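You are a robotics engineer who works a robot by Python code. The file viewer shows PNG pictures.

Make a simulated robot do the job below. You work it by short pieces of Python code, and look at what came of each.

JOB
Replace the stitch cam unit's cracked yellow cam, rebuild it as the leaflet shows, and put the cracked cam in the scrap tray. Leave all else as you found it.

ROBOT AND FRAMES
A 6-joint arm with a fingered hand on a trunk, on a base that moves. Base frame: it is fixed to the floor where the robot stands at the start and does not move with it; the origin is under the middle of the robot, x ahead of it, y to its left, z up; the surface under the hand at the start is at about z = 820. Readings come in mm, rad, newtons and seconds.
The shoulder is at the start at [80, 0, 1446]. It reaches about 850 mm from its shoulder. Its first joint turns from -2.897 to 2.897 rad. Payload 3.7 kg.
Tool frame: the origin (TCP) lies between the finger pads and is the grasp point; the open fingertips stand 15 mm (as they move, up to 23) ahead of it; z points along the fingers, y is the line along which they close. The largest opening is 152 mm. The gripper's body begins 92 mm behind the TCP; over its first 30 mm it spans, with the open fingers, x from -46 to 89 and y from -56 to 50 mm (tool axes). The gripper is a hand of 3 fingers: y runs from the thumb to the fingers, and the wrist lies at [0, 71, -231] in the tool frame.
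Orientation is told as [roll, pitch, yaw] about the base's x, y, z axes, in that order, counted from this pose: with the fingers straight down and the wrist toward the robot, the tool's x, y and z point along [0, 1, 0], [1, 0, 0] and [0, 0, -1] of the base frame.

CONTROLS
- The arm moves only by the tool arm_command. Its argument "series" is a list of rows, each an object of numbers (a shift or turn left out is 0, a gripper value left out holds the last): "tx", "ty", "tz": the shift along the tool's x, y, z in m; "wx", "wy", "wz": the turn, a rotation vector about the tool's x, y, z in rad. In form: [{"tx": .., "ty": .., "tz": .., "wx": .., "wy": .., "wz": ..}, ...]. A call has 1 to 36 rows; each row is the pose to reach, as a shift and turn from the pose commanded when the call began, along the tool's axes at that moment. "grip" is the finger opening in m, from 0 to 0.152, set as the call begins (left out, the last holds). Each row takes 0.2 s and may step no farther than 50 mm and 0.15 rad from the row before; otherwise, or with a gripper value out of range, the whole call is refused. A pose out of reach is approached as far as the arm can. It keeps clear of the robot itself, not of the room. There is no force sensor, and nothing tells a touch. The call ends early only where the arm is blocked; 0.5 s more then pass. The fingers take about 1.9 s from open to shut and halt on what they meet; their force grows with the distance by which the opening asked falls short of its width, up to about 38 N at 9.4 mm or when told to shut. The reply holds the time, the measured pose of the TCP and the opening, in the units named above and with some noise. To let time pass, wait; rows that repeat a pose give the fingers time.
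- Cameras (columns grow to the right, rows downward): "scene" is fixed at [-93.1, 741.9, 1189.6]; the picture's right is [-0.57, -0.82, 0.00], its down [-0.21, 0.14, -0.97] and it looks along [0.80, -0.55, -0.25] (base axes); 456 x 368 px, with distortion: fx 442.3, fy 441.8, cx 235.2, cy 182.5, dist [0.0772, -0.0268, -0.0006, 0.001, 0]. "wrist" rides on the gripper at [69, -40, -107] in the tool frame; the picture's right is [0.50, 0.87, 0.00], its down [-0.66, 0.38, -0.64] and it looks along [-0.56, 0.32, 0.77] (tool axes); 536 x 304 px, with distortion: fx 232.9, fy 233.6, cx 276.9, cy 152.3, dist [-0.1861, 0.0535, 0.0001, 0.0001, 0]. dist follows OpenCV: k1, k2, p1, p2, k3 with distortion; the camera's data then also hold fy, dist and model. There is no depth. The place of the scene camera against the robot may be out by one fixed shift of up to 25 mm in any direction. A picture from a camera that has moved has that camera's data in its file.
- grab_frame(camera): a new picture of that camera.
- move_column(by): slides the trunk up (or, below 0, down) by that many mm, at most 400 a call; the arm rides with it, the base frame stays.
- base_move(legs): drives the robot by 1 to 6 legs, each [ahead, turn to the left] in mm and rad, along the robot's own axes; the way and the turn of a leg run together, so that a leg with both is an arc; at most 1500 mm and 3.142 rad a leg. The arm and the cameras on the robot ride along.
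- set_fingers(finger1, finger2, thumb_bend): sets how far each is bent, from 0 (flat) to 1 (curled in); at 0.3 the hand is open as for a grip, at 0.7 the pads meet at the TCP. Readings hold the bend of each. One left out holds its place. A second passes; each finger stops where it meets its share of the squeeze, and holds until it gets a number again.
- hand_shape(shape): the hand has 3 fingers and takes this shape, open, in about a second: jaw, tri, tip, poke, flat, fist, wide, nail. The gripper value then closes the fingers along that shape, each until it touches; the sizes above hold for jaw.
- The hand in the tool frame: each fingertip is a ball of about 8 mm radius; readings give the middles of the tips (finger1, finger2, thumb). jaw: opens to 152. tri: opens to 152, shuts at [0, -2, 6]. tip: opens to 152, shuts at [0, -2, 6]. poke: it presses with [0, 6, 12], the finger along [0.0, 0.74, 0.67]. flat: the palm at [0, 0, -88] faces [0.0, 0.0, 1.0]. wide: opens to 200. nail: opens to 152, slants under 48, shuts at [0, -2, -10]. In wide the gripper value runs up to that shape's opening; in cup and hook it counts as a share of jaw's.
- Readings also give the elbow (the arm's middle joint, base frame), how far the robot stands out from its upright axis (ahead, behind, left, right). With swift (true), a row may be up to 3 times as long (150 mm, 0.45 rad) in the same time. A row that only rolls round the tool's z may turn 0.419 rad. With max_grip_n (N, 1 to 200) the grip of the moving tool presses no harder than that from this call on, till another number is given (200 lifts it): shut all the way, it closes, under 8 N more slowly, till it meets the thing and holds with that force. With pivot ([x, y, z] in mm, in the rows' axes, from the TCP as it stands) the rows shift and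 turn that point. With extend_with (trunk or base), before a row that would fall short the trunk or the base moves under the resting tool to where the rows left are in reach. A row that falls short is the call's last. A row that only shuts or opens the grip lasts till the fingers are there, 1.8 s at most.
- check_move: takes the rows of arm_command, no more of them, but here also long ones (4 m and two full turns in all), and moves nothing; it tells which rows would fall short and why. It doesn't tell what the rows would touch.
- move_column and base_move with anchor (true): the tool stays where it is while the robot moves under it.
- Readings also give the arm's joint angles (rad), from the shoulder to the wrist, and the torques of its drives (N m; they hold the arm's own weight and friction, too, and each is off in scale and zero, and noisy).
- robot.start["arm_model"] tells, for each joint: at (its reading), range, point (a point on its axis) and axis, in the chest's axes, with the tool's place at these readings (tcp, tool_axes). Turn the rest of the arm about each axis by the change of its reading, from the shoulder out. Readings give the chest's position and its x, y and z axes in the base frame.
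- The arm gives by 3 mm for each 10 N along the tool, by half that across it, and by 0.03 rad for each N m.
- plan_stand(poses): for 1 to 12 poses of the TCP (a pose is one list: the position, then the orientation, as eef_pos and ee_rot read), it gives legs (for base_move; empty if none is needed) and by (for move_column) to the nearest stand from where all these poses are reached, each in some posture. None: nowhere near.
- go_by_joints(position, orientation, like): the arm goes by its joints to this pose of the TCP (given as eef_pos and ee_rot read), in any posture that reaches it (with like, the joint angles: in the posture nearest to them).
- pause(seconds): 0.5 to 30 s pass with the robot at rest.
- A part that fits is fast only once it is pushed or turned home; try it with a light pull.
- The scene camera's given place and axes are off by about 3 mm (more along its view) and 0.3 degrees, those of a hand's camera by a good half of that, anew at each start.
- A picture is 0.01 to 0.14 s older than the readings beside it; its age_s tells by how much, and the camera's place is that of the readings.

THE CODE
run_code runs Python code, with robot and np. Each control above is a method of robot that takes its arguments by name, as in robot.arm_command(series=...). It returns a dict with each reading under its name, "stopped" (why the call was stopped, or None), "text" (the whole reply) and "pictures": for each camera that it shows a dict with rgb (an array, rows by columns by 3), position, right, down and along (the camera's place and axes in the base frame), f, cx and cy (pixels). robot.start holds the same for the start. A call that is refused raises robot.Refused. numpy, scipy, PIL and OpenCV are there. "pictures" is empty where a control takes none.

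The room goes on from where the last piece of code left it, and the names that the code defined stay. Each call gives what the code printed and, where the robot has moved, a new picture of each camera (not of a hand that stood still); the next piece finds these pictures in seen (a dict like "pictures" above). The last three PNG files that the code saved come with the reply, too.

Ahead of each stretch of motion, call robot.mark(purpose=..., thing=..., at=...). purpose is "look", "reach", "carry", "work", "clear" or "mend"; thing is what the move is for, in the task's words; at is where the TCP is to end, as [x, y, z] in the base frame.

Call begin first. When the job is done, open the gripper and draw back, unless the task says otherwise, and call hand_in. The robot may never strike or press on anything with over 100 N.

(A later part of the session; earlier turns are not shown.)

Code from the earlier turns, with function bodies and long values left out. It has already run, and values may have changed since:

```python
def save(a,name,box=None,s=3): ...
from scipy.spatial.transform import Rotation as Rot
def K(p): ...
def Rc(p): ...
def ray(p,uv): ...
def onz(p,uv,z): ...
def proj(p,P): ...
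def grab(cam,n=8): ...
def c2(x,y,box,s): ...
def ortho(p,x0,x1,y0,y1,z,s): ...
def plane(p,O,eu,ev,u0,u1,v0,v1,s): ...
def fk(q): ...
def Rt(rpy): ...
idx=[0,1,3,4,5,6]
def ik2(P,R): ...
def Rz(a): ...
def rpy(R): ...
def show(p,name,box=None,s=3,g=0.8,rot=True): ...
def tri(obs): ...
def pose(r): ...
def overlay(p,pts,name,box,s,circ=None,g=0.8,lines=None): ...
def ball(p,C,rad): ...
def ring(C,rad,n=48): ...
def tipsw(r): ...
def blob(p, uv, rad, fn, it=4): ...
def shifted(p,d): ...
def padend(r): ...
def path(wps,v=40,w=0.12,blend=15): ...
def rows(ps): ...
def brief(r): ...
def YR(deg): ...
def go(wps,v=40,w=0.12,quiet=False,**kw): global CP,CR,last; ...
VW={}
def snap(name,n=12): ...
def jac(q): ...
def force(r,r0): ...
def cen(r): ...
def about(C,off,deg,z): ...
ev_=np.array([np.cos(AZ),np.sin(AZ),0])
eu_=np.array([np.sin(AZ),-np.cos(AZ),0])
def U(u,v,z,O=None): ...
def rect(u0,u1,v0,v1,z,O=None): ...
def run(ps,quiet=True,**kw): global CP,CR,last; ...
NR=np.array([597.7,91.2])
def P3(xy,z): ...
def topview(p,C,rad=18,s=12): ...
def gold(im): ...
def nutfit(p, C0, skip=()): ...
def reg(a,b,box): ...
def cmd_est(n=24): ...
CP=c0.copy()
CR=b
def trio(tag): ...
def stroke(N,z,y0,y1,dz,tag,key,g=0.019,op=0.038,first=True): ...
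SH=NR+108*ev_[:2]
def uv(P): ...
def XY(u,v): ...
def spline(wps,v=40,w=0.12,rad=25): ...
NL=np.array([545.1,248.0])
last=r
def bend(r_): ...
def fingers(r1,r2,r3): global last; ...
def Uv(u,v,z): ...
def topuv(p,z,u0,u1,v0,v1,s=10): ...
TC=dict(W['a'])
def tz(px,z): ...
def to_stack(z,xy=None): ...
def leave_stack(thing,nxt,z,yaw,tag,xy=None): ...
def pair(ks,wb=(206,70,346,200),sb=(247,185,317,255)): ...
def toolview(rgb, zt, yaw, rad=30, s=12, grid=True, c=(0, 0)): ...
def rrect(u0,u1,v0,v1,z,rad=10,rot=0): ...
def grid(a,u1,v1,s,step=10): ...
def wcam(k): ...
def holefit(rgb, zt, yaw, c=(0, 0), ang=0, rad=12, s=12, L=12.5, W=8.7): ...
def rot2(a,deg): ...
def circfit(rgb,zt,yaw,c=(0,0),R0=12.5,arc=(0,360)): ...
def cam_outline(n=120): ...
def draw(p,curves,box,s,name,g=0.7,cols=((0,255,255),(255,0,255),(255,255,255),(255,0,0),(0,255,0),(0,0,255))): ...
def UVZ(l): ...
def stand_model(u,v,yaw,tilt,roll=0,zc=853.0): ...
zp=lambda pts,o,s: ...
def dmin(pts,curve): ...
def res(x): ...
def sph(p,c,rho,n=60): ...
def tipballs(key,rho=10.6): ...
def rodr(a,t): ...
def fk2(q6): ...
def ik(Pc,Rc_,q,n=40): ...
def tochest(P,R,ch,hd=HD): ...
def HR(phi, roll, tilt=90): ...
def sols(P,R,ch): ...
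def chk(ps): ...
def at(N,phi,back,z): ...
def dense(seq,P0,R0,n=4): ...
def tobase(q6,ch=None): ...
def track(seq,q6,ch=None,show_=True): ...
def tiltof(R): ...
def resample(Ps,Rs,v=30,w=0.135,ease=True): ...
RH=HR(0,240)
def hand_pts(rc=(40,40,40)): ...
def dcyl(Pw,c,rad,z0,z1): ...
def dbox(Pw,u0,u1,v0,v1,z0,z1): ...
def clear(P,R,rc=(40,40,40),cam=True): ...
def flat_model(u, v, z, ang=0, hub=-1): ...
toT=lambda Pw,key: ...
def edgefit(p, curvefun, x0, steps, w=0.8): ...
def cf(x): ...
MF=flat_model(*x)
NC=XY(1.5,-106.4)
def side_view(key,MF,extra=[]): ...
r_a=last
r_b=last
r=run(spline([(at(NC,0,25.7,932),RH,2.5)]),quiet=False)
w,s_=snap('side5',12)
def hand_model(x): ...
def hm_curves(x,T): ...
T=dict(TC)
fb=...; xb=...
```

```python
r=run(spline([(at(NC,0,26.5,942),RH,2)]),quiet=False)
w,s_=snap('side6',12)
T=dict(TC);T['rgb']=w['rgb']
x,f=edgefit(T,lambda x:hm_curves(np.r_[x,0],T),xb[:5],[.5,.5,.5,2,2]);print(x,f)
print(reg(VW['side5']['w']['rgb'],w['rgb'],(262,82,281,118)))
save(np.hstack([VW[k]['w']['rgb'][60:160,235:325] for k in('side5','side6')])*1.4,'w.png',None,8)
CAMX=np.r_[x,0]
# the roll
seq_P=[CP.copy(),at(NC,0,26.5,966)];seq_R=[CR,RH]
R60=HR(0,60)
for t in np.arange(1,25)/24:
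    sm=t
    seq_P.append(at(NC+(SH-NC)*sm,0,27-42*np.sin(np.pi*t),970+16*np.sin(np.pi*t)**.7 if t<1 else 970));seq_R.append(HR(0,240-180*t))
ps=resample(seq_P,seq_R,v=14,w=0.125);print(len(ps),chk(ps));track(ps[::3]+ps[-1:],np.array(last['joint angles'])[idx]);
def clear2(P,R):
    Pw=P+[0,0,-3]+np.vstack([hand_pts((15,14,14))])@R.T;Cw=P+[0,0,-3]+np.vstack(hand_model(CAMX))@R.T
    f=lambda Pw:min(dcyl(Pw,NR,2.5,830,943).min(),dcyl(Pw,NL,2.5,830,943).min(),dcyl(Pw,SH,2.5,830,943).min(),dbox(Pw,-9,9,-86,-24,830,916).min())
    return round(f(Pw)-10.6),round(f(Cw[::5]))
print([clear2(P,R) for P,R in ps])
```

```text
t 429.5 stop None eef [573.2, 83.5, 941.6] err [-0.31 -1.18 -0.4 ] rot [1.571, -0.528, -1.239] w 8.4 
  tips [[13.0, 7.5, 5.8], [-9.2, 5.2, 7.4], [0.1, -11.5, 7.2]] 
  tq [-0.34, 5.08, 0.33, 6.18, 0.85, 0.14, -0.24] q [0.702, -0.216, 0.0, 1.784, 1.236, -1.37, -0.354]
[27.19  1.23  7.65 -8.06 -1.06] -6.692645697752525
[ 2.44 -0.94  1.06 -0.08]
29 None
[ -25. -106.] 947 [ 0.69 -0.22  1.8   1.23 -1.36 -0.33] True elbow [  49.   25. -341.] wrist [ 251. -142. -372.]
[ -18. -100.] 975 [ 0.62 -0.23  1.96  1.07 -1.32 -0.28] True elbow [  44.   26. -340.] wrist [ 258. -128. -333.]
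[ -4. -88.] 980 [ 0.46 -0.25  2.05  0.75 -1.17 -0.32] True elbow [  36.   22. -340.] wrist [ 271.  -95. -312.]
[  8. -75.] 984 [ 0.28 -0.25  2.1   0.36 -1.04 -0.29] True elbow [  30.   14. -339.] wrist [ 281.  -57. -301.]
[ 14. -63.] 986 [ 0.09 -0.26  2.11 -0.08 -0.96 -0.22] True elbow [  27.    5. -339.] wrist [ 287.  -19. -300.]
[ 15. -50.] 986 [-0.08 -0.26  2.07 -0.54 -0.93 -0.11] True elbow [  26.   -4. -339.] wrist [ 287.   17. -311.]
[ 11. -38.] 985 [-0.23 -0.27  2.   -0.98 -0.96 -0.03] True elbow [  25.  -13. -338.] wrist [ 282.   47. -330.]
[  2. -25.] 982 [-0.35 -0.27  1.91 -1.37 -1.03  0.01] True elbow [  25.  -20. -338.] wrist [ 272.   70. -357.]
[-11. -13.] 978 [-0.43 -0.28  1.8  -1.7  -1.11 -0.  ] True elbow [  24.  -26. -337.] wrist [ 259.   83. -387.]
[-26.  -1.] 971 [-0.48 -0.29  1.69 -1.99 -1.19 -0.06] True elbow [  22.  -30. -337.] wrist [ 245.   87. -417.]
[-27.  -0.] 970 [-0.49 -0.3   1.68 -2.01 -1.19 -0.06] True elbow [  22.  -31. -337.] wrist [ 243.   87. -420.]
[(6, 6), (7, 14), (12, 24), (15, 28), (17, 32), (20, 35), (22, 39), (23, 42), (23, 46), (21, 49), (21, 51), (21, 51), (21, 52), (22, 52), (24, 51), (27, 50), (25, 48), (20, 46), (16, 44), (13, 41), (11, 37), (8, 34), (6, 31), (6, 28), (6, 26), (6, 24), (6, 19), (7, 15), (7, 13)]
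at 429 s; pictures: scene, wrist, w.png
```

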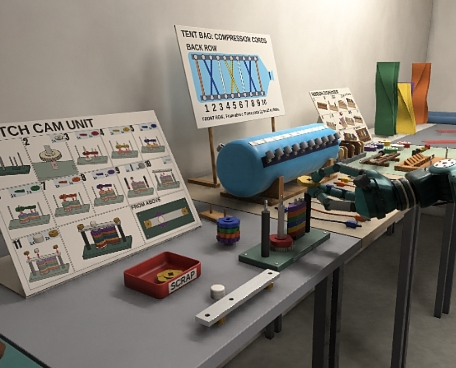

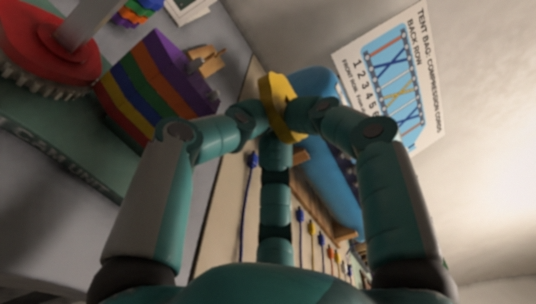

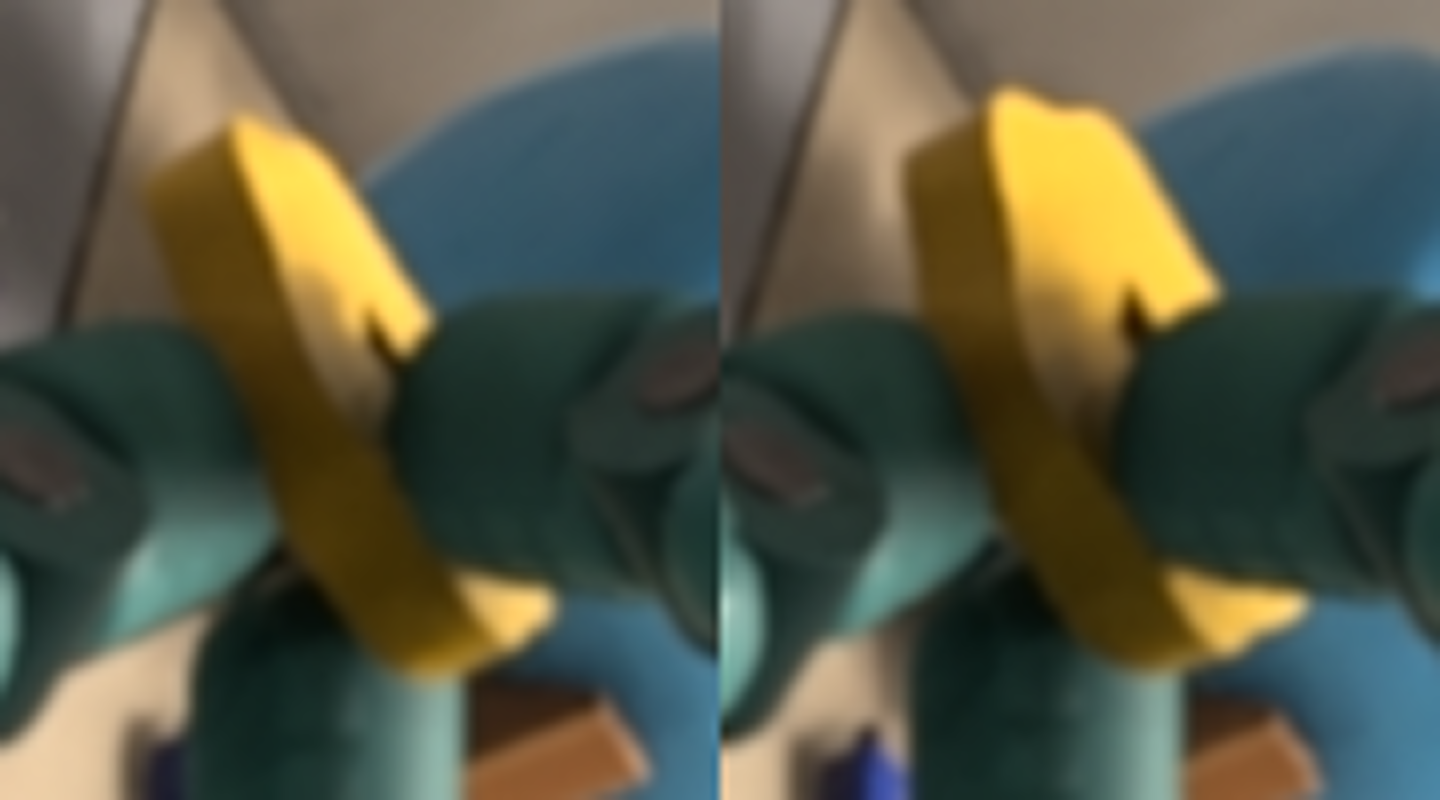

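```python
r=robot.pause(seconds=1.2);last=r;brief(r)
w,s_=snap('side7',12)
T=dict(TC);T['rgb']=w['rgb']
x,f=edgefit(T,lambda x:hm_curves(np.r_[x,0],T),CAMX[:5],[.5,.5,.5,2,2]);print(x,f)
print(reg(VW['side6']['w']['rgb'],w['rgb'],(262,82,281,118)))
draw(T,hand_model(np.r_[x,0])[:3],(225,55,335,165),10,'w.png');show(s_,'s.png',(285,165,365,235),14)
```

```text
t 430.7 stop None eef [573.2, 83.6, 941.3] err [-0.31 -1.08 -0.7 ] rot [1.571, -0.526, -1.239] w 9.8 
  tips [[14.1, 8.3, 6.9], [-9.2, 5.2, 7.4], [0.1, -11.5, 7.2]] 
  tq [0.32, 4.81, 0.36, 6.85, 0.82, 0.01, -0.17] q [0.702, -0.216, 0.0, 1.782, 1.236, -1.368, -0.354]
[28.08  1.95  6.57 -2.65 -1.34] -7.062966619142872
[-0.39 -0.52  0.95 -0.81]
at 431 s; pictures: scene, wrist, w.png, s.png
```

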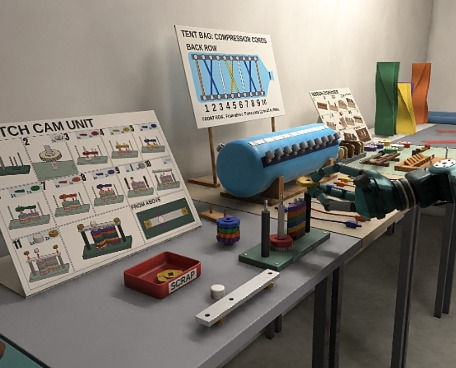

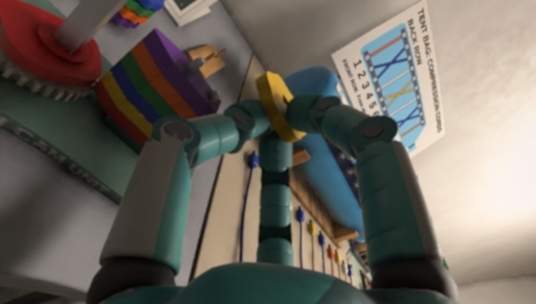

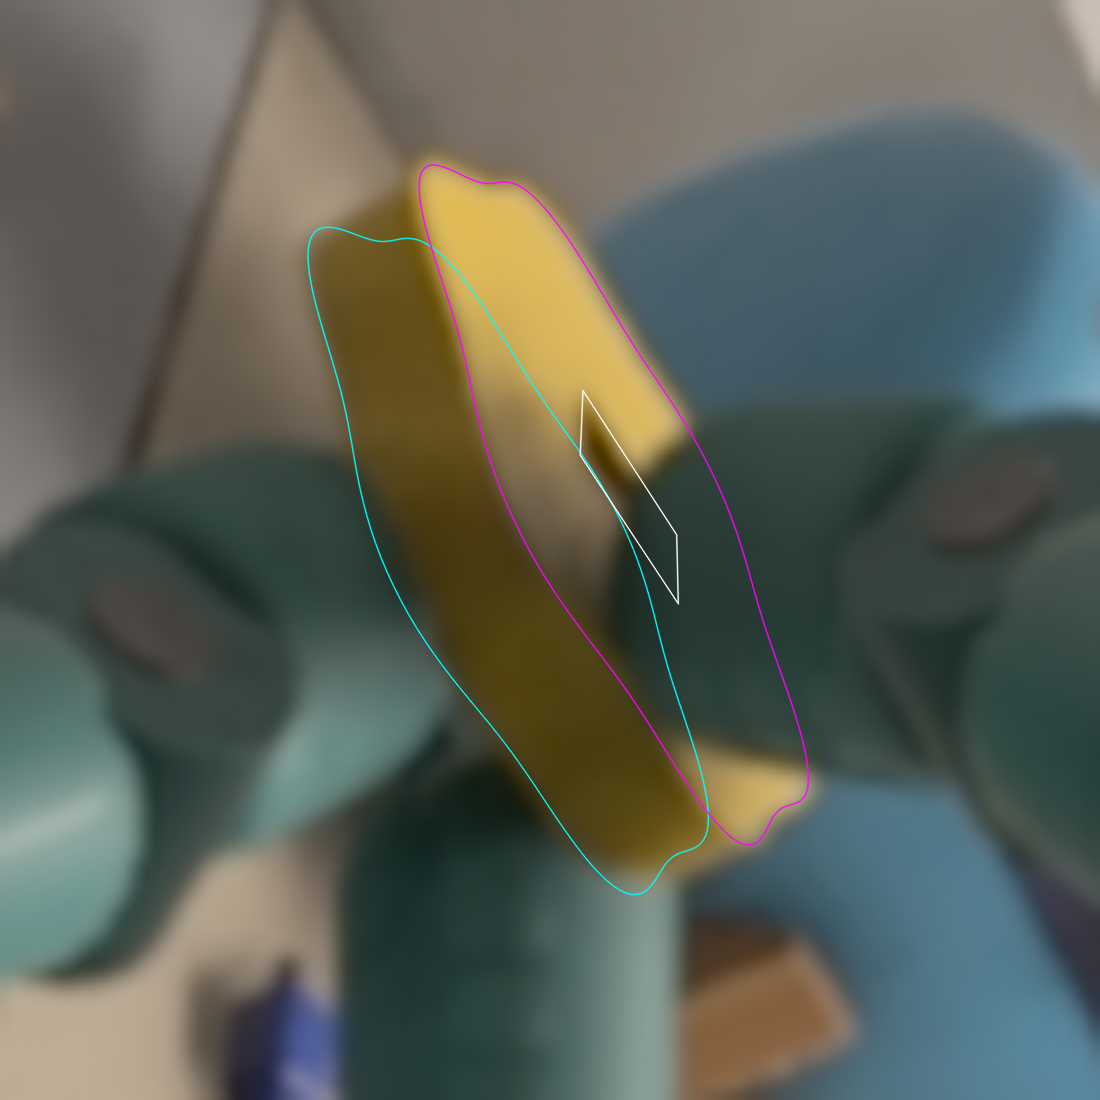

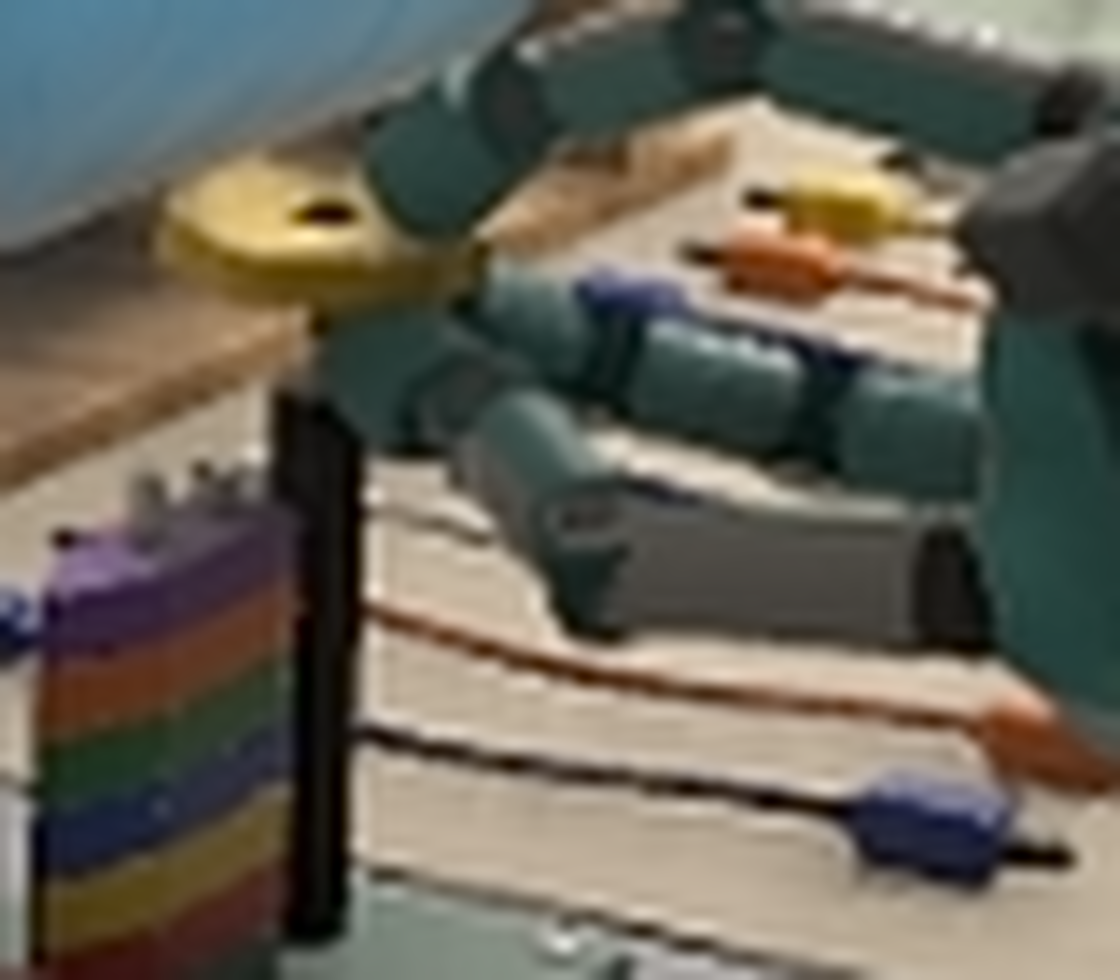

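```python
r=robot.pause(seconds=1.5);last=r;brief(r);print(r['bend'])
w,s_=snap('side8',12)
T=dict(TC);T['rgb']=w['rgb']
x,f=edgefit(T,lambda x:hm_curves(np.r_[x,0],T),x,[.5,.5,.5,2,2]);print(x,f)
print(reg(VW['side7']['w']['rgb'],w['rgb'],(262,82,281,118)))
save(np.hstack([VW[k]['w']['rgb'][60:160,235:325] for k in('side7','side8')])*1.4,'w.png',None,8)
```

```text
t 432.2 stop None eef [573.2, 83.4, 941.4] err [-0.31 -1.28 -0.6 ] rot [1.571, -0.526, -1.239] w 8.5 
  tips [[11.4, 7.0, 7.9], [-11.2, 7.0, 7.5], [0.1, -13.4, 6.2]] 
  tq [-0.05, 4.62, 0.49, 6.45, 0.85, 0.06, -0.17] q [0.702, -0.216, 0.0, 1.782, 1.236, -1.368, -0.354]
[0.66, 0.67, 0.67]
[27.84  3.    3.9   1.35  0.61] -6.921876748906067
[-2.24  0.79  0.96  3.84]
at 432 s; pictures: scene, wrist, w.png
```

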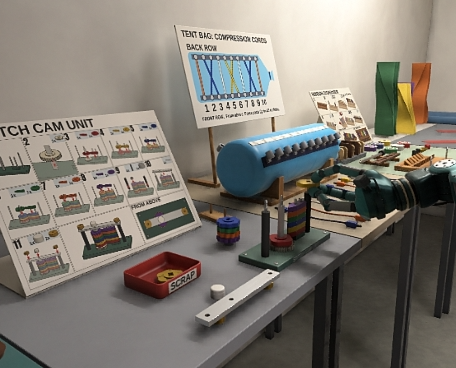

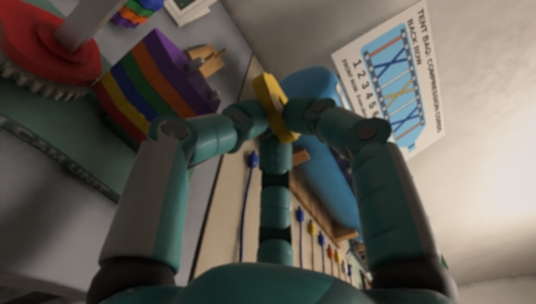

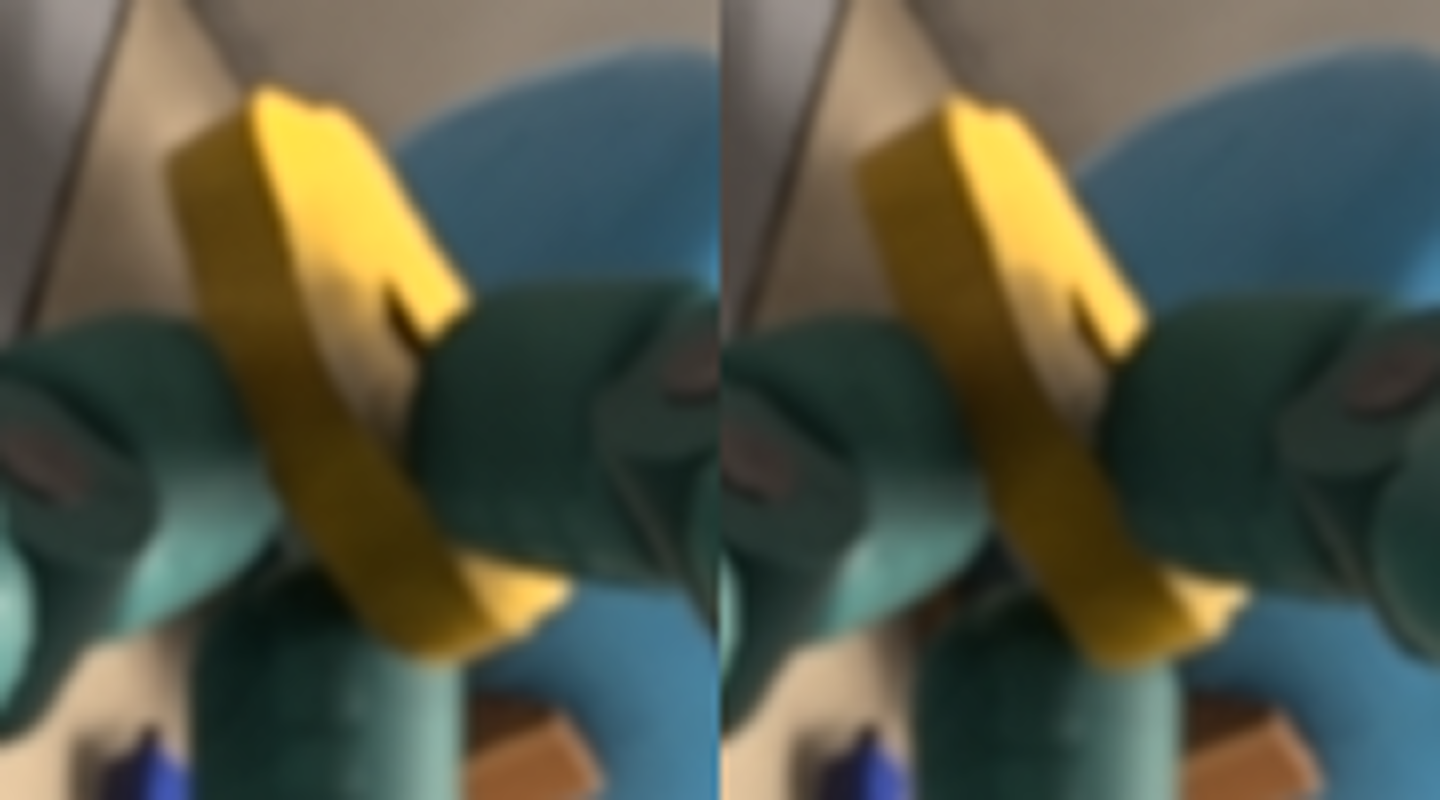

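```python
r=run(spline([(at(NC,0,26.5,932),RH,4),(at(NC,0,26.5,927.6),RH,2.5)]))
r=run([(CP,CR)],grip=0.017,quiet=False)
w,s_=snap('side9',12)
T=dict(TC);T['rgb']=w['rgb']
x,f=edgefit(T,lambda x:hm_curves(np.r_[x,0],T),[27.8,2,3.9,0,0],[.5,.5,.5,2,2]);print(x,f)
x2,f=edgefit(T,lambda x:hm_curves(np.r_[x,0,0,0],T),[27.8,2,3.9],[.5,.5,.5]);print(x2,f)
t=np.array(r['fingertips']);Bt=[np.r_[y[:2]*(1+2.2/np.linalg.norm(y[:2])),y[2]+3] for y in t]
draw(T,hand_model(np.r_[x2,0,0,0])[:3]+[sph(T,b,10.6) for b in Bt],(215,55,345,185),8,'w.png');show(s_,'s.png',(285,165,365,235),14)
```

```text
t 434.9 stop None eef [572.3, 85.8, 926.9] err [-1.21  1.12 -0.7 ] rot [1.571, -0.526, -1.239] w 17.8 
  tips [[15.8, 8.2, 6.0], [-15.4, 9.6, 5.6], [-0.6, -17.9, 7.2]] 
  tq [-0.61, 5.43, 0.27, 6.26, 0.83, 0.03, -0.25] q [0.696, -0.211, 0.0, 1.723, 1.246, -1.347, -0.405]
[28.48  0.78  3.96  0.83 -0.33] -7.297723720798971
[29.56  0.27  3.71] -7.1838003531212715
at 435 s; pictures: scene, wrist, w.png, s.png
```

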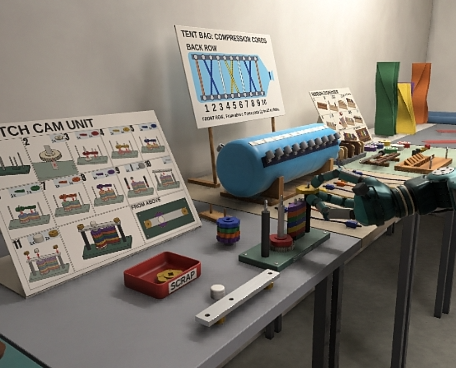

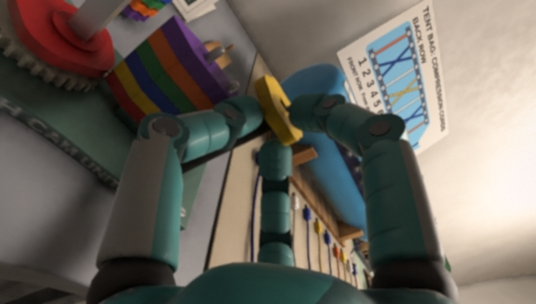

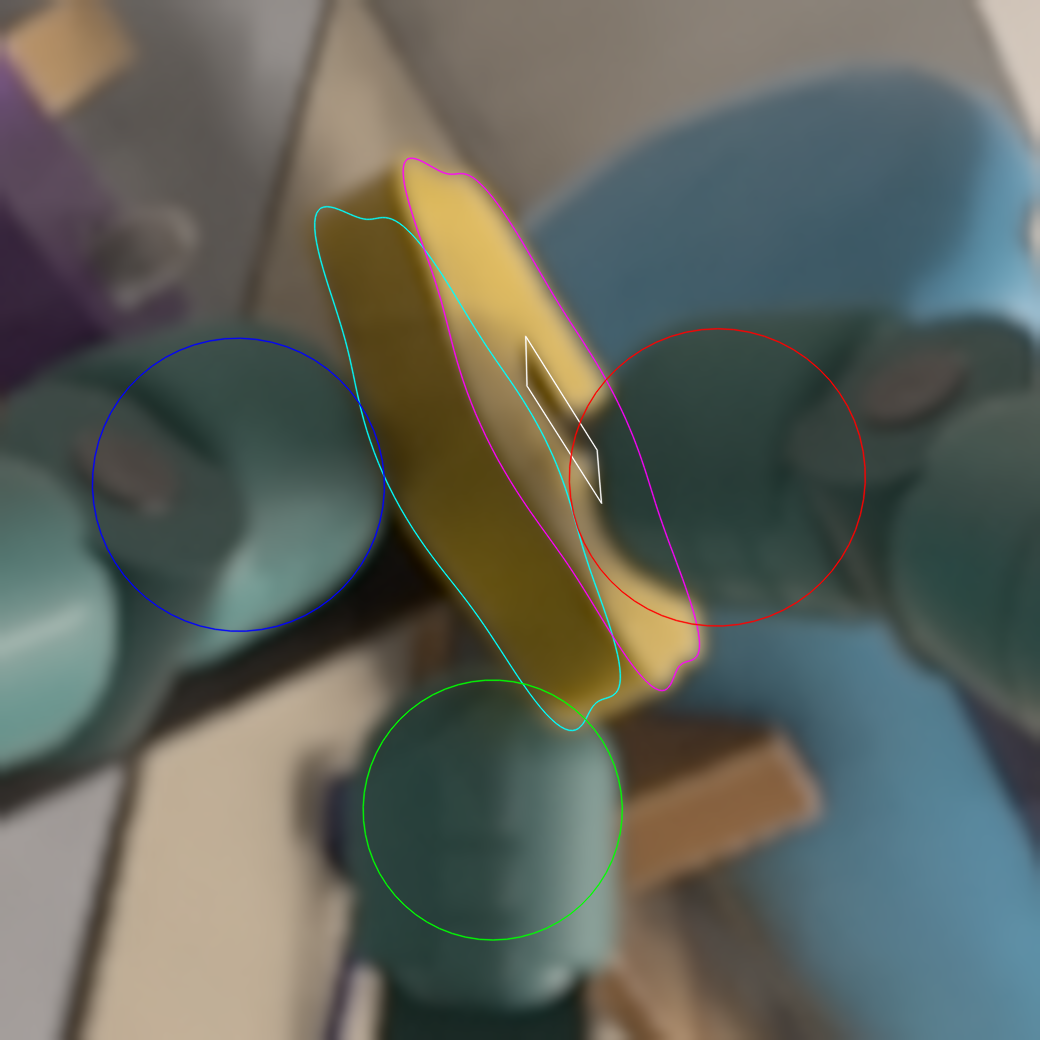

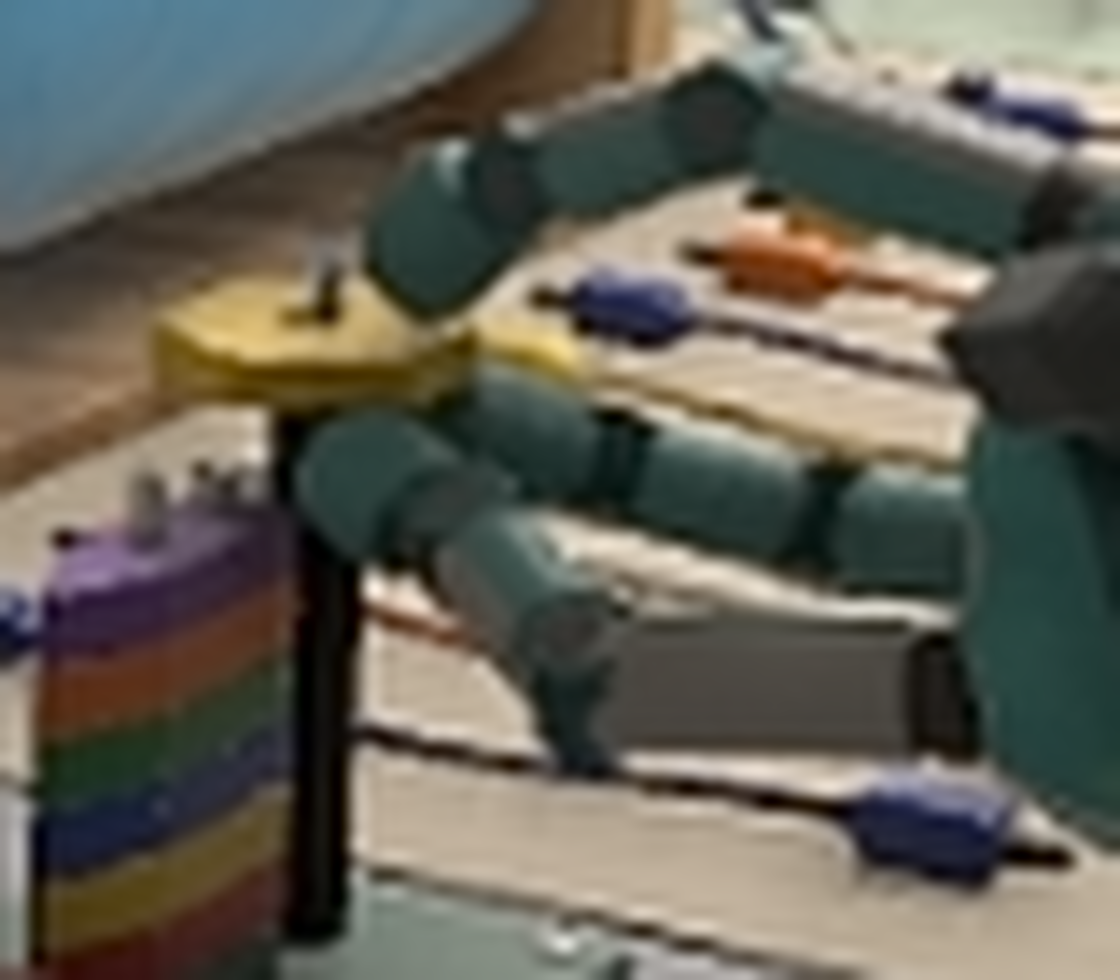

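```python
NC2=NC+0.6*ev_[:2]
run([(at(NC2,0,22.6,927.6),RH)])
r=run([(CP,CR)],grip=0.0,max_grip_n=12,quiet=False)
def fit_hand(key,x0):
    T=dict(TC);T['rgb']=VW[key]['w']['rgb'];x,f=edgefit(T,lambda x:hm_curves(np.r_[x,0],T),x0,[.5,.5,.5,2,2]);print(key,VW[key]['r']['t'],x,round(f,2),VW[key]['r']['fingertips']);return x,T
snap('sd10',8);x,T=fit_hand('sd10',[25,0,3.9,0,0])
r=run(spline([(at(NC2,0,22.6,933),RH,1.6)]));snap('sd11',8);x,T=fit_hand('sd11',x)
r=run(spline([(at(NC2,0,22.9,940),RH,1.2)]));w,s_=snap('sd12',8);x,T=fit_hand('sd12',x)
print(reg(VW['sd11']['w']['rgb'],w['rgb'],(262,82,281,118)))
save(np.hstack([VW[k]['w']['rgb'][60:160,235:325] for k in('sd10','sd11','sd12')])*1.4,'w.png',None,6);show(s_,'s.png',(285,165,365,235),14)
```

```text
t 436.3 stop None eef [575.4, 87.8, 927.2] err [-1.61  1.3  -0.4 ] rot [1.571, -0.526, -1.239] w 10.0 
  tips [[13.8, 7.7, 6.6], [-11.0, 5.6, 7.1], [0.6, -13.8, 5.8]] 
  tq [-0.51, 5.94, 0.12, 6.06, 0.82, -0.34, -0.25] q [0.684, -0.204, 0.0, 1.716, 1.246, -1.335, -0.4]
sd10 436.3 [26.64  1.21  5.04  1.58 -1.2 ] -6.83 [[13.8, 7.7, 6.6], [-11.0, 5.6, 7.1], [0.6, -13.8, 5.8]]
sd11 437.9 [26.03  2.13  5.92  0.81 -0.35] -6.93 [[13.4, 8.0, 6.0], [-7.3, 5.6, 5.7], [-0.1, -9.4, 3.8]]
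sd12 439.5 [26.12  2.09  5.95  0.61 -0.37] -7.16 [[13.4, 8.0, 6.0], [-7.3, 5.6, 5.7], [-0.1, -9.4, 3.8]]
[ 0.12 -0.02  0.99 -0.88]
at 439 s; pictures: scene, wrist, w.png, s.png
```

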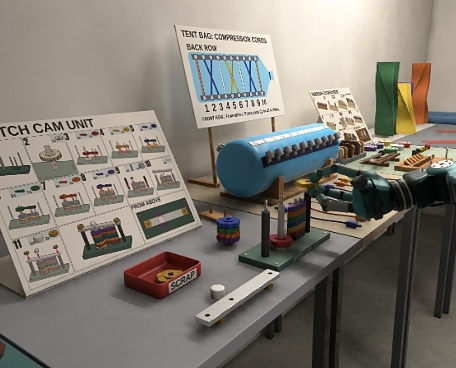

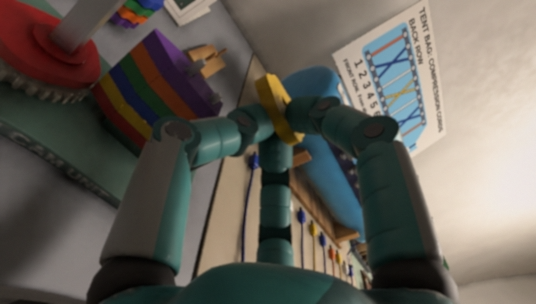

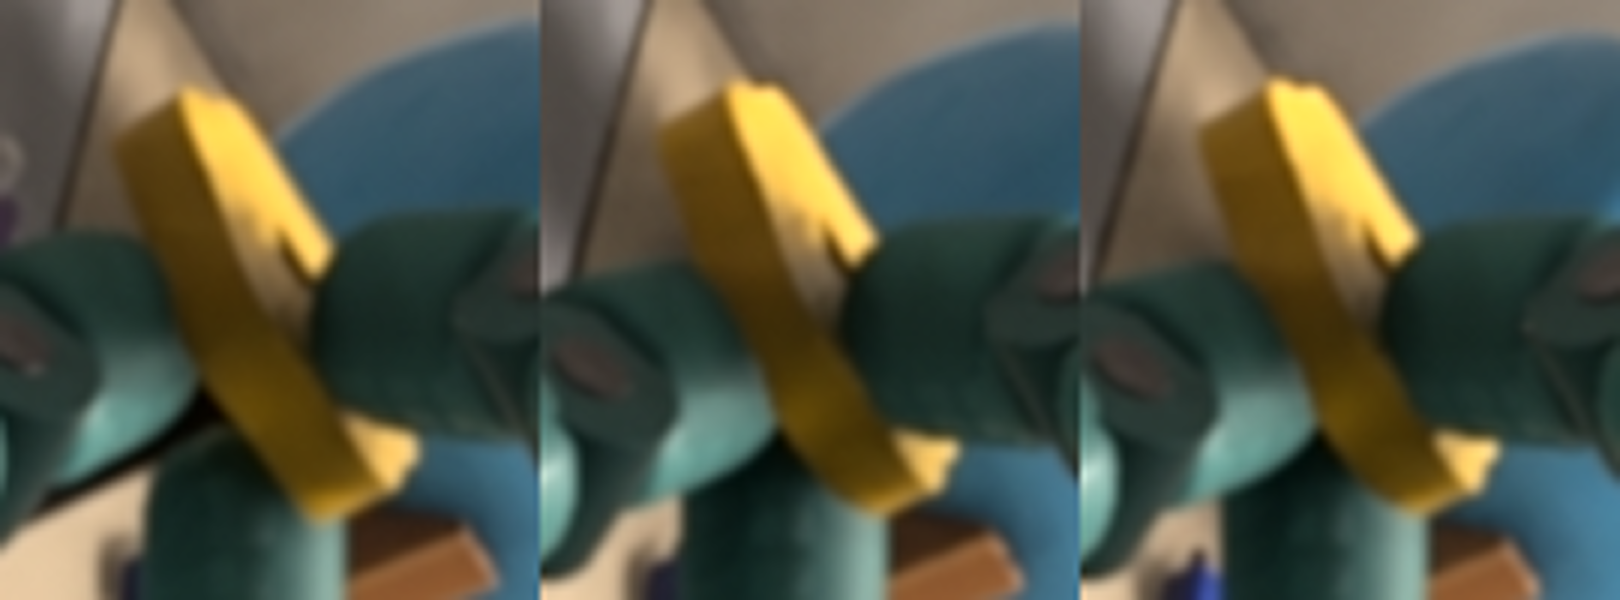

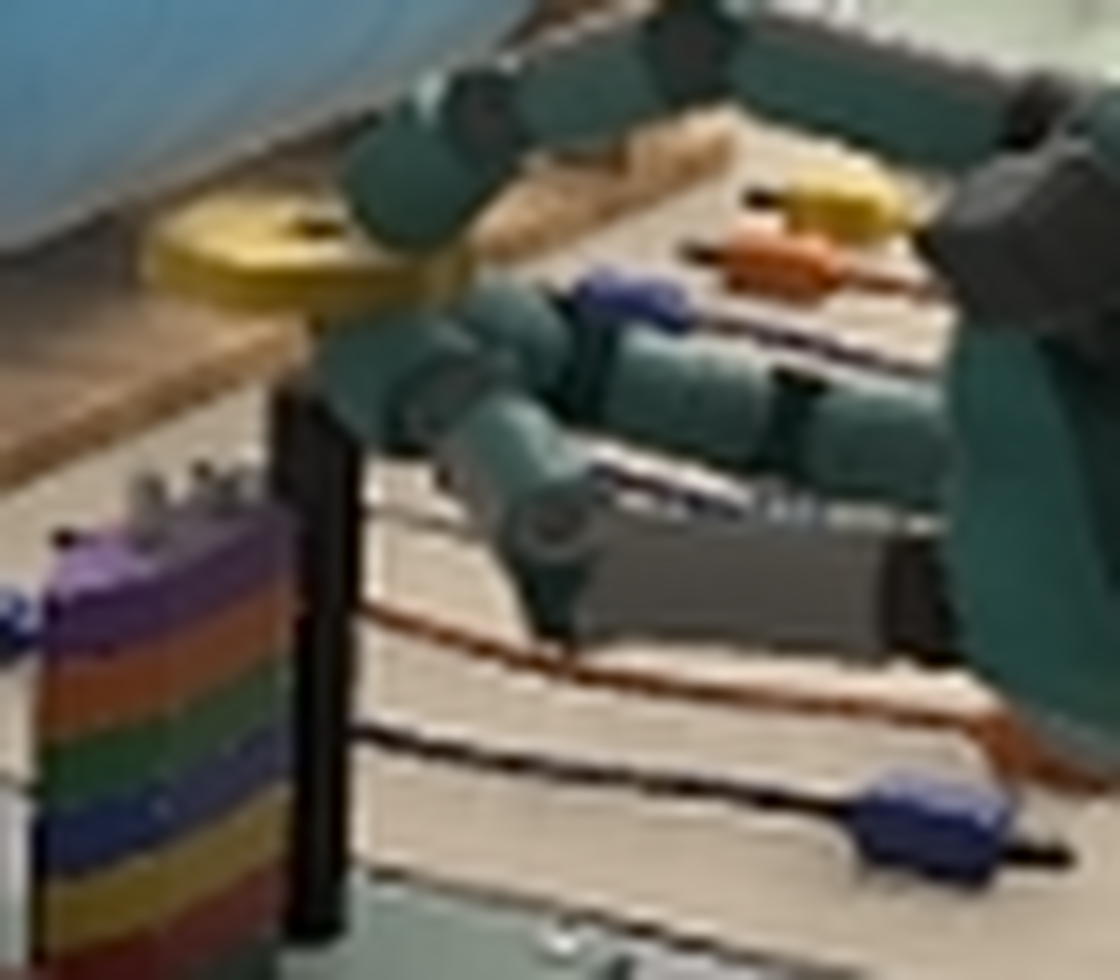

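```python
CAMX=np.r_[x,0]
NS=XY(0.0,2.1)
robot.mark(purpose='carry',thing='new yellow cam',at=at(NS,0,26,925).tolist())
seq_P=[CP.copy(),at(NC2,0,22.9,966)];seq_R=[CR,RH]
for t in np.arange(1,25)/24:
    sb=np.sin(np.pi*t)
    seq_P.append(at(NC2+(NS-NC2)*t,0,23+3.1*t-41*sb,970+3*t+17*max(sb,0)**.6));seq_R.append(HR(0,240-180*t))
ps=resample(seq_P,seq_R,v=14,w=0.128);print(len(ps),chk(ps),[clear2(P,R) for P,R in ps])
r=run(ps,quiet=False)
w,s_=snap('rl1',12);x,T=fit_hand('rl1',x)
show(w,'w2.png',None,2.5)
draw(T,hand_model(np.r_[x,0])[:3],(225,30,355,165),8,'w.png');show(s_,'s.png',(255,160,335,230),14)
```

```text
29 None [(3, 4), (3, 11), (9, 22), (15, 30), (18, 33), (21, 37), (23, 41), (24, 45), (24, 49), (22, 52), (22, 52), (22, 53), (22, 53), (23, 53), (25, 53), (28, 51), (27, 48), (23, 45), (19, 43), (15, 40), (13, 37), (10, 34), (9, 31), (8, 29), (8, 27), (8, 26), (9, 24), (8, 19), (8, 18)]
t 445.8 stop None eef [536.0, 188.5, 972.2] err [-1.59  1.43 -0.8 ] rot [-1.574, 0.527, 1.896] w 8.4 
  tips [[13.4, 8.0, 6.0], [-8.0, 3.6, 6.5], [-0.1, -9.4, 3.8]] 
  tq [-0.12, 3.33, 0.54, 6.32, -0.56, -0.39, 0.05] q [-0.504, -0.295, 0.0, 1.688, -2.005, -1.204, -0.08]
rl1 445.8 [27.65  1.82  5.94 -0.32  0.39] -6.86 [[13.4, 8.0, 6.0], [-8.0, 3.6, 6.5], [-0.1, -9.4, 3.8]]
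at 446 s; pictures: scene, wrist, w2.png, w.png, s.png
```

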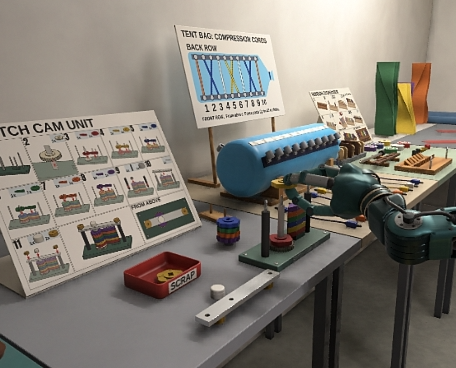

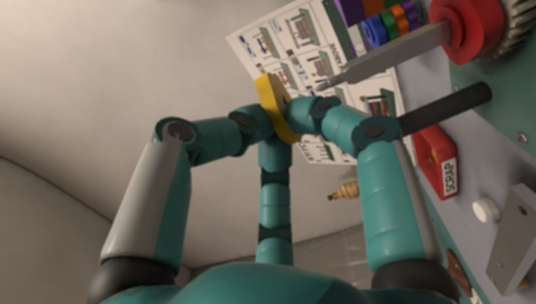

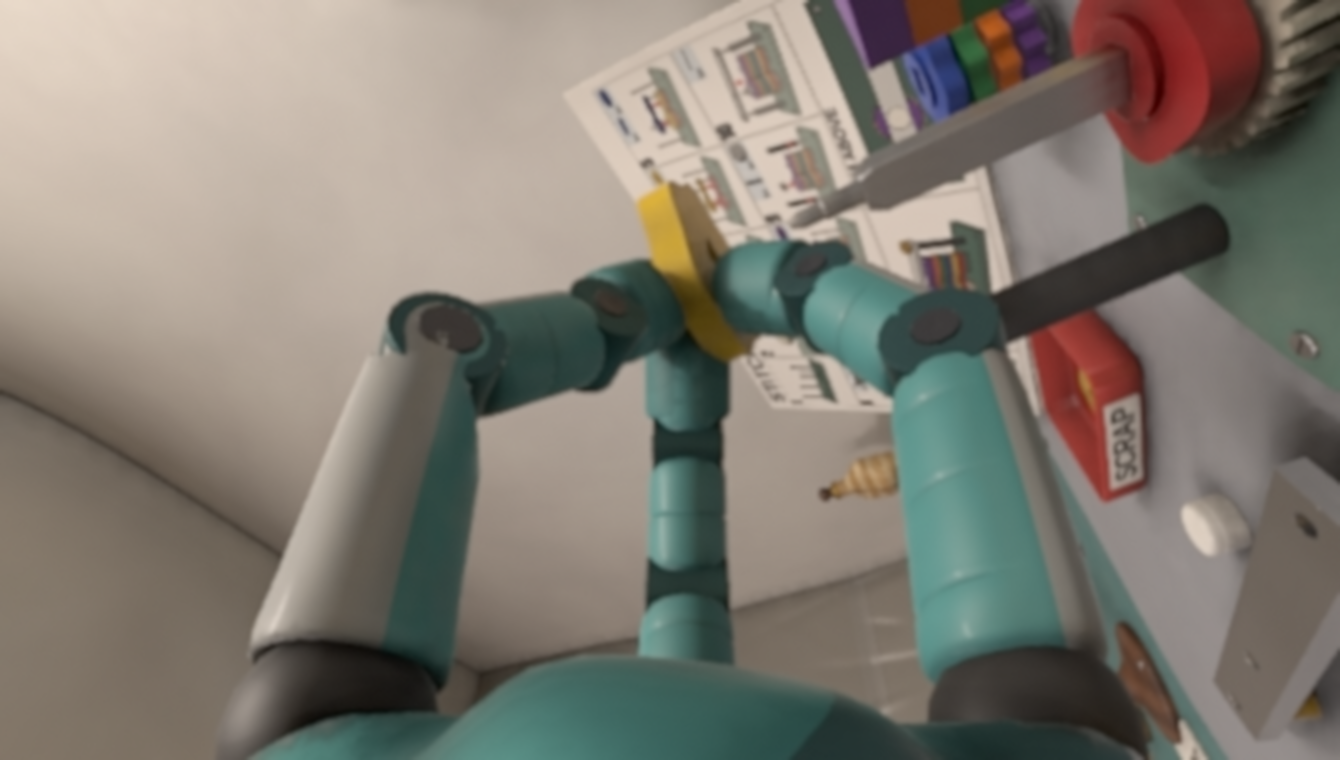

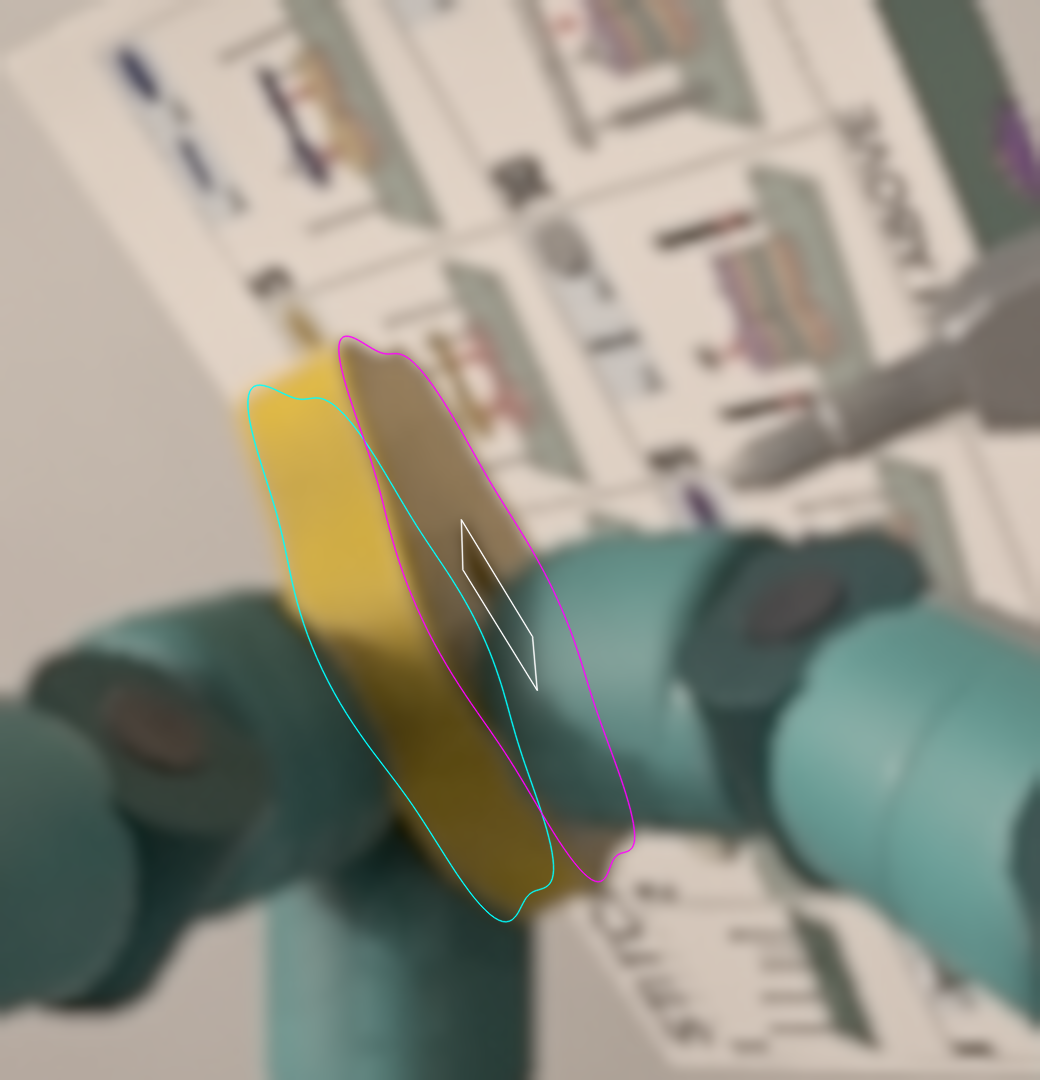

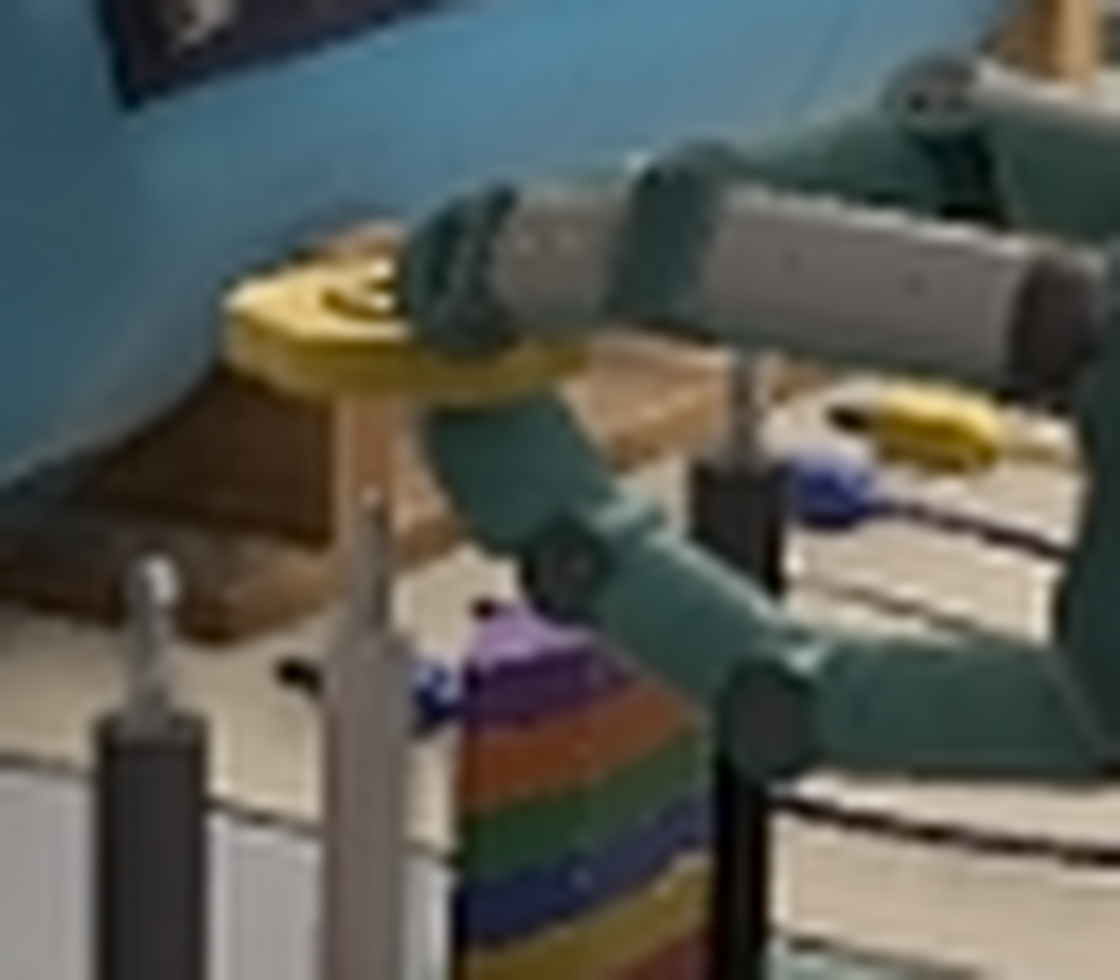

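```python
def shaft_curves(u,v,dz=0):
    c=[]
    for su,sv in((-1,1),(-1,-1),(1,-1),(1,1)):
        c.append(UVZ([(u+4*su,v+6*sv,z+dz) for z in np.linspace(856,915,30)]))
    return c
key='rl1';T=dict(TC);T['rgb']=VW[key]['w']['rgb']
def ring3(u,v,z,r_,a0=0,a1=360,n=50): th=np.radians(np.linspace(a0,a1,n));return UVZ([(u+r_*np.cos(t),v+r_*np.sin(t),z) for t in th])
def cfs(x):
    c=shaft_curves(*x);return [toT(c[0],key),toT(c[2],key),toT(ring3(x[0],x[1],854+x[2],12.5,130,300),key)]
for x0 in([3,1,2],[5,0,2],[1,2,0]):
    xs,f=edgefit(T,cfs,x0,[1,1,1]);print(xs,f)
cur=[toT(c,key) for c in shaft_curves(*xs)[:3]+[ring3(xs[0],xs[1],854+xs[2],12.5),UVZ([(xs[0],xs[1],z) for z in np.linspace(900,975,20)])]]
hm=hand_model(CAMX)
draw(T,cur+[hm[2],hm[1]],(240,0,500,150),5,'w.png')
cw=lambda M_,key:[VW[key]['CP']+[0,0,-.7]+c@VW[key]['CR'].T for c in M_]
Cw=cw(hm,key);cc=Cw[2][:4].mean(0);print('cam hole',uv(cc),cc[2])
draw(s_,Cw[:2]+[UVZ([(0,0,850),(0,0,975)])],(255,160,335,230),14,'s.png');
```

```text
[4.4  1.13 0.31] -5.9999935119709855
[4.37 1.07 4.91] -5.240116609590908
[0.99 3.52 0.05] -3.388730436388259
cam hole [ 0.06 -0.02] 962.3479340688269
at 446 s; pictures: w.png, s.png
```

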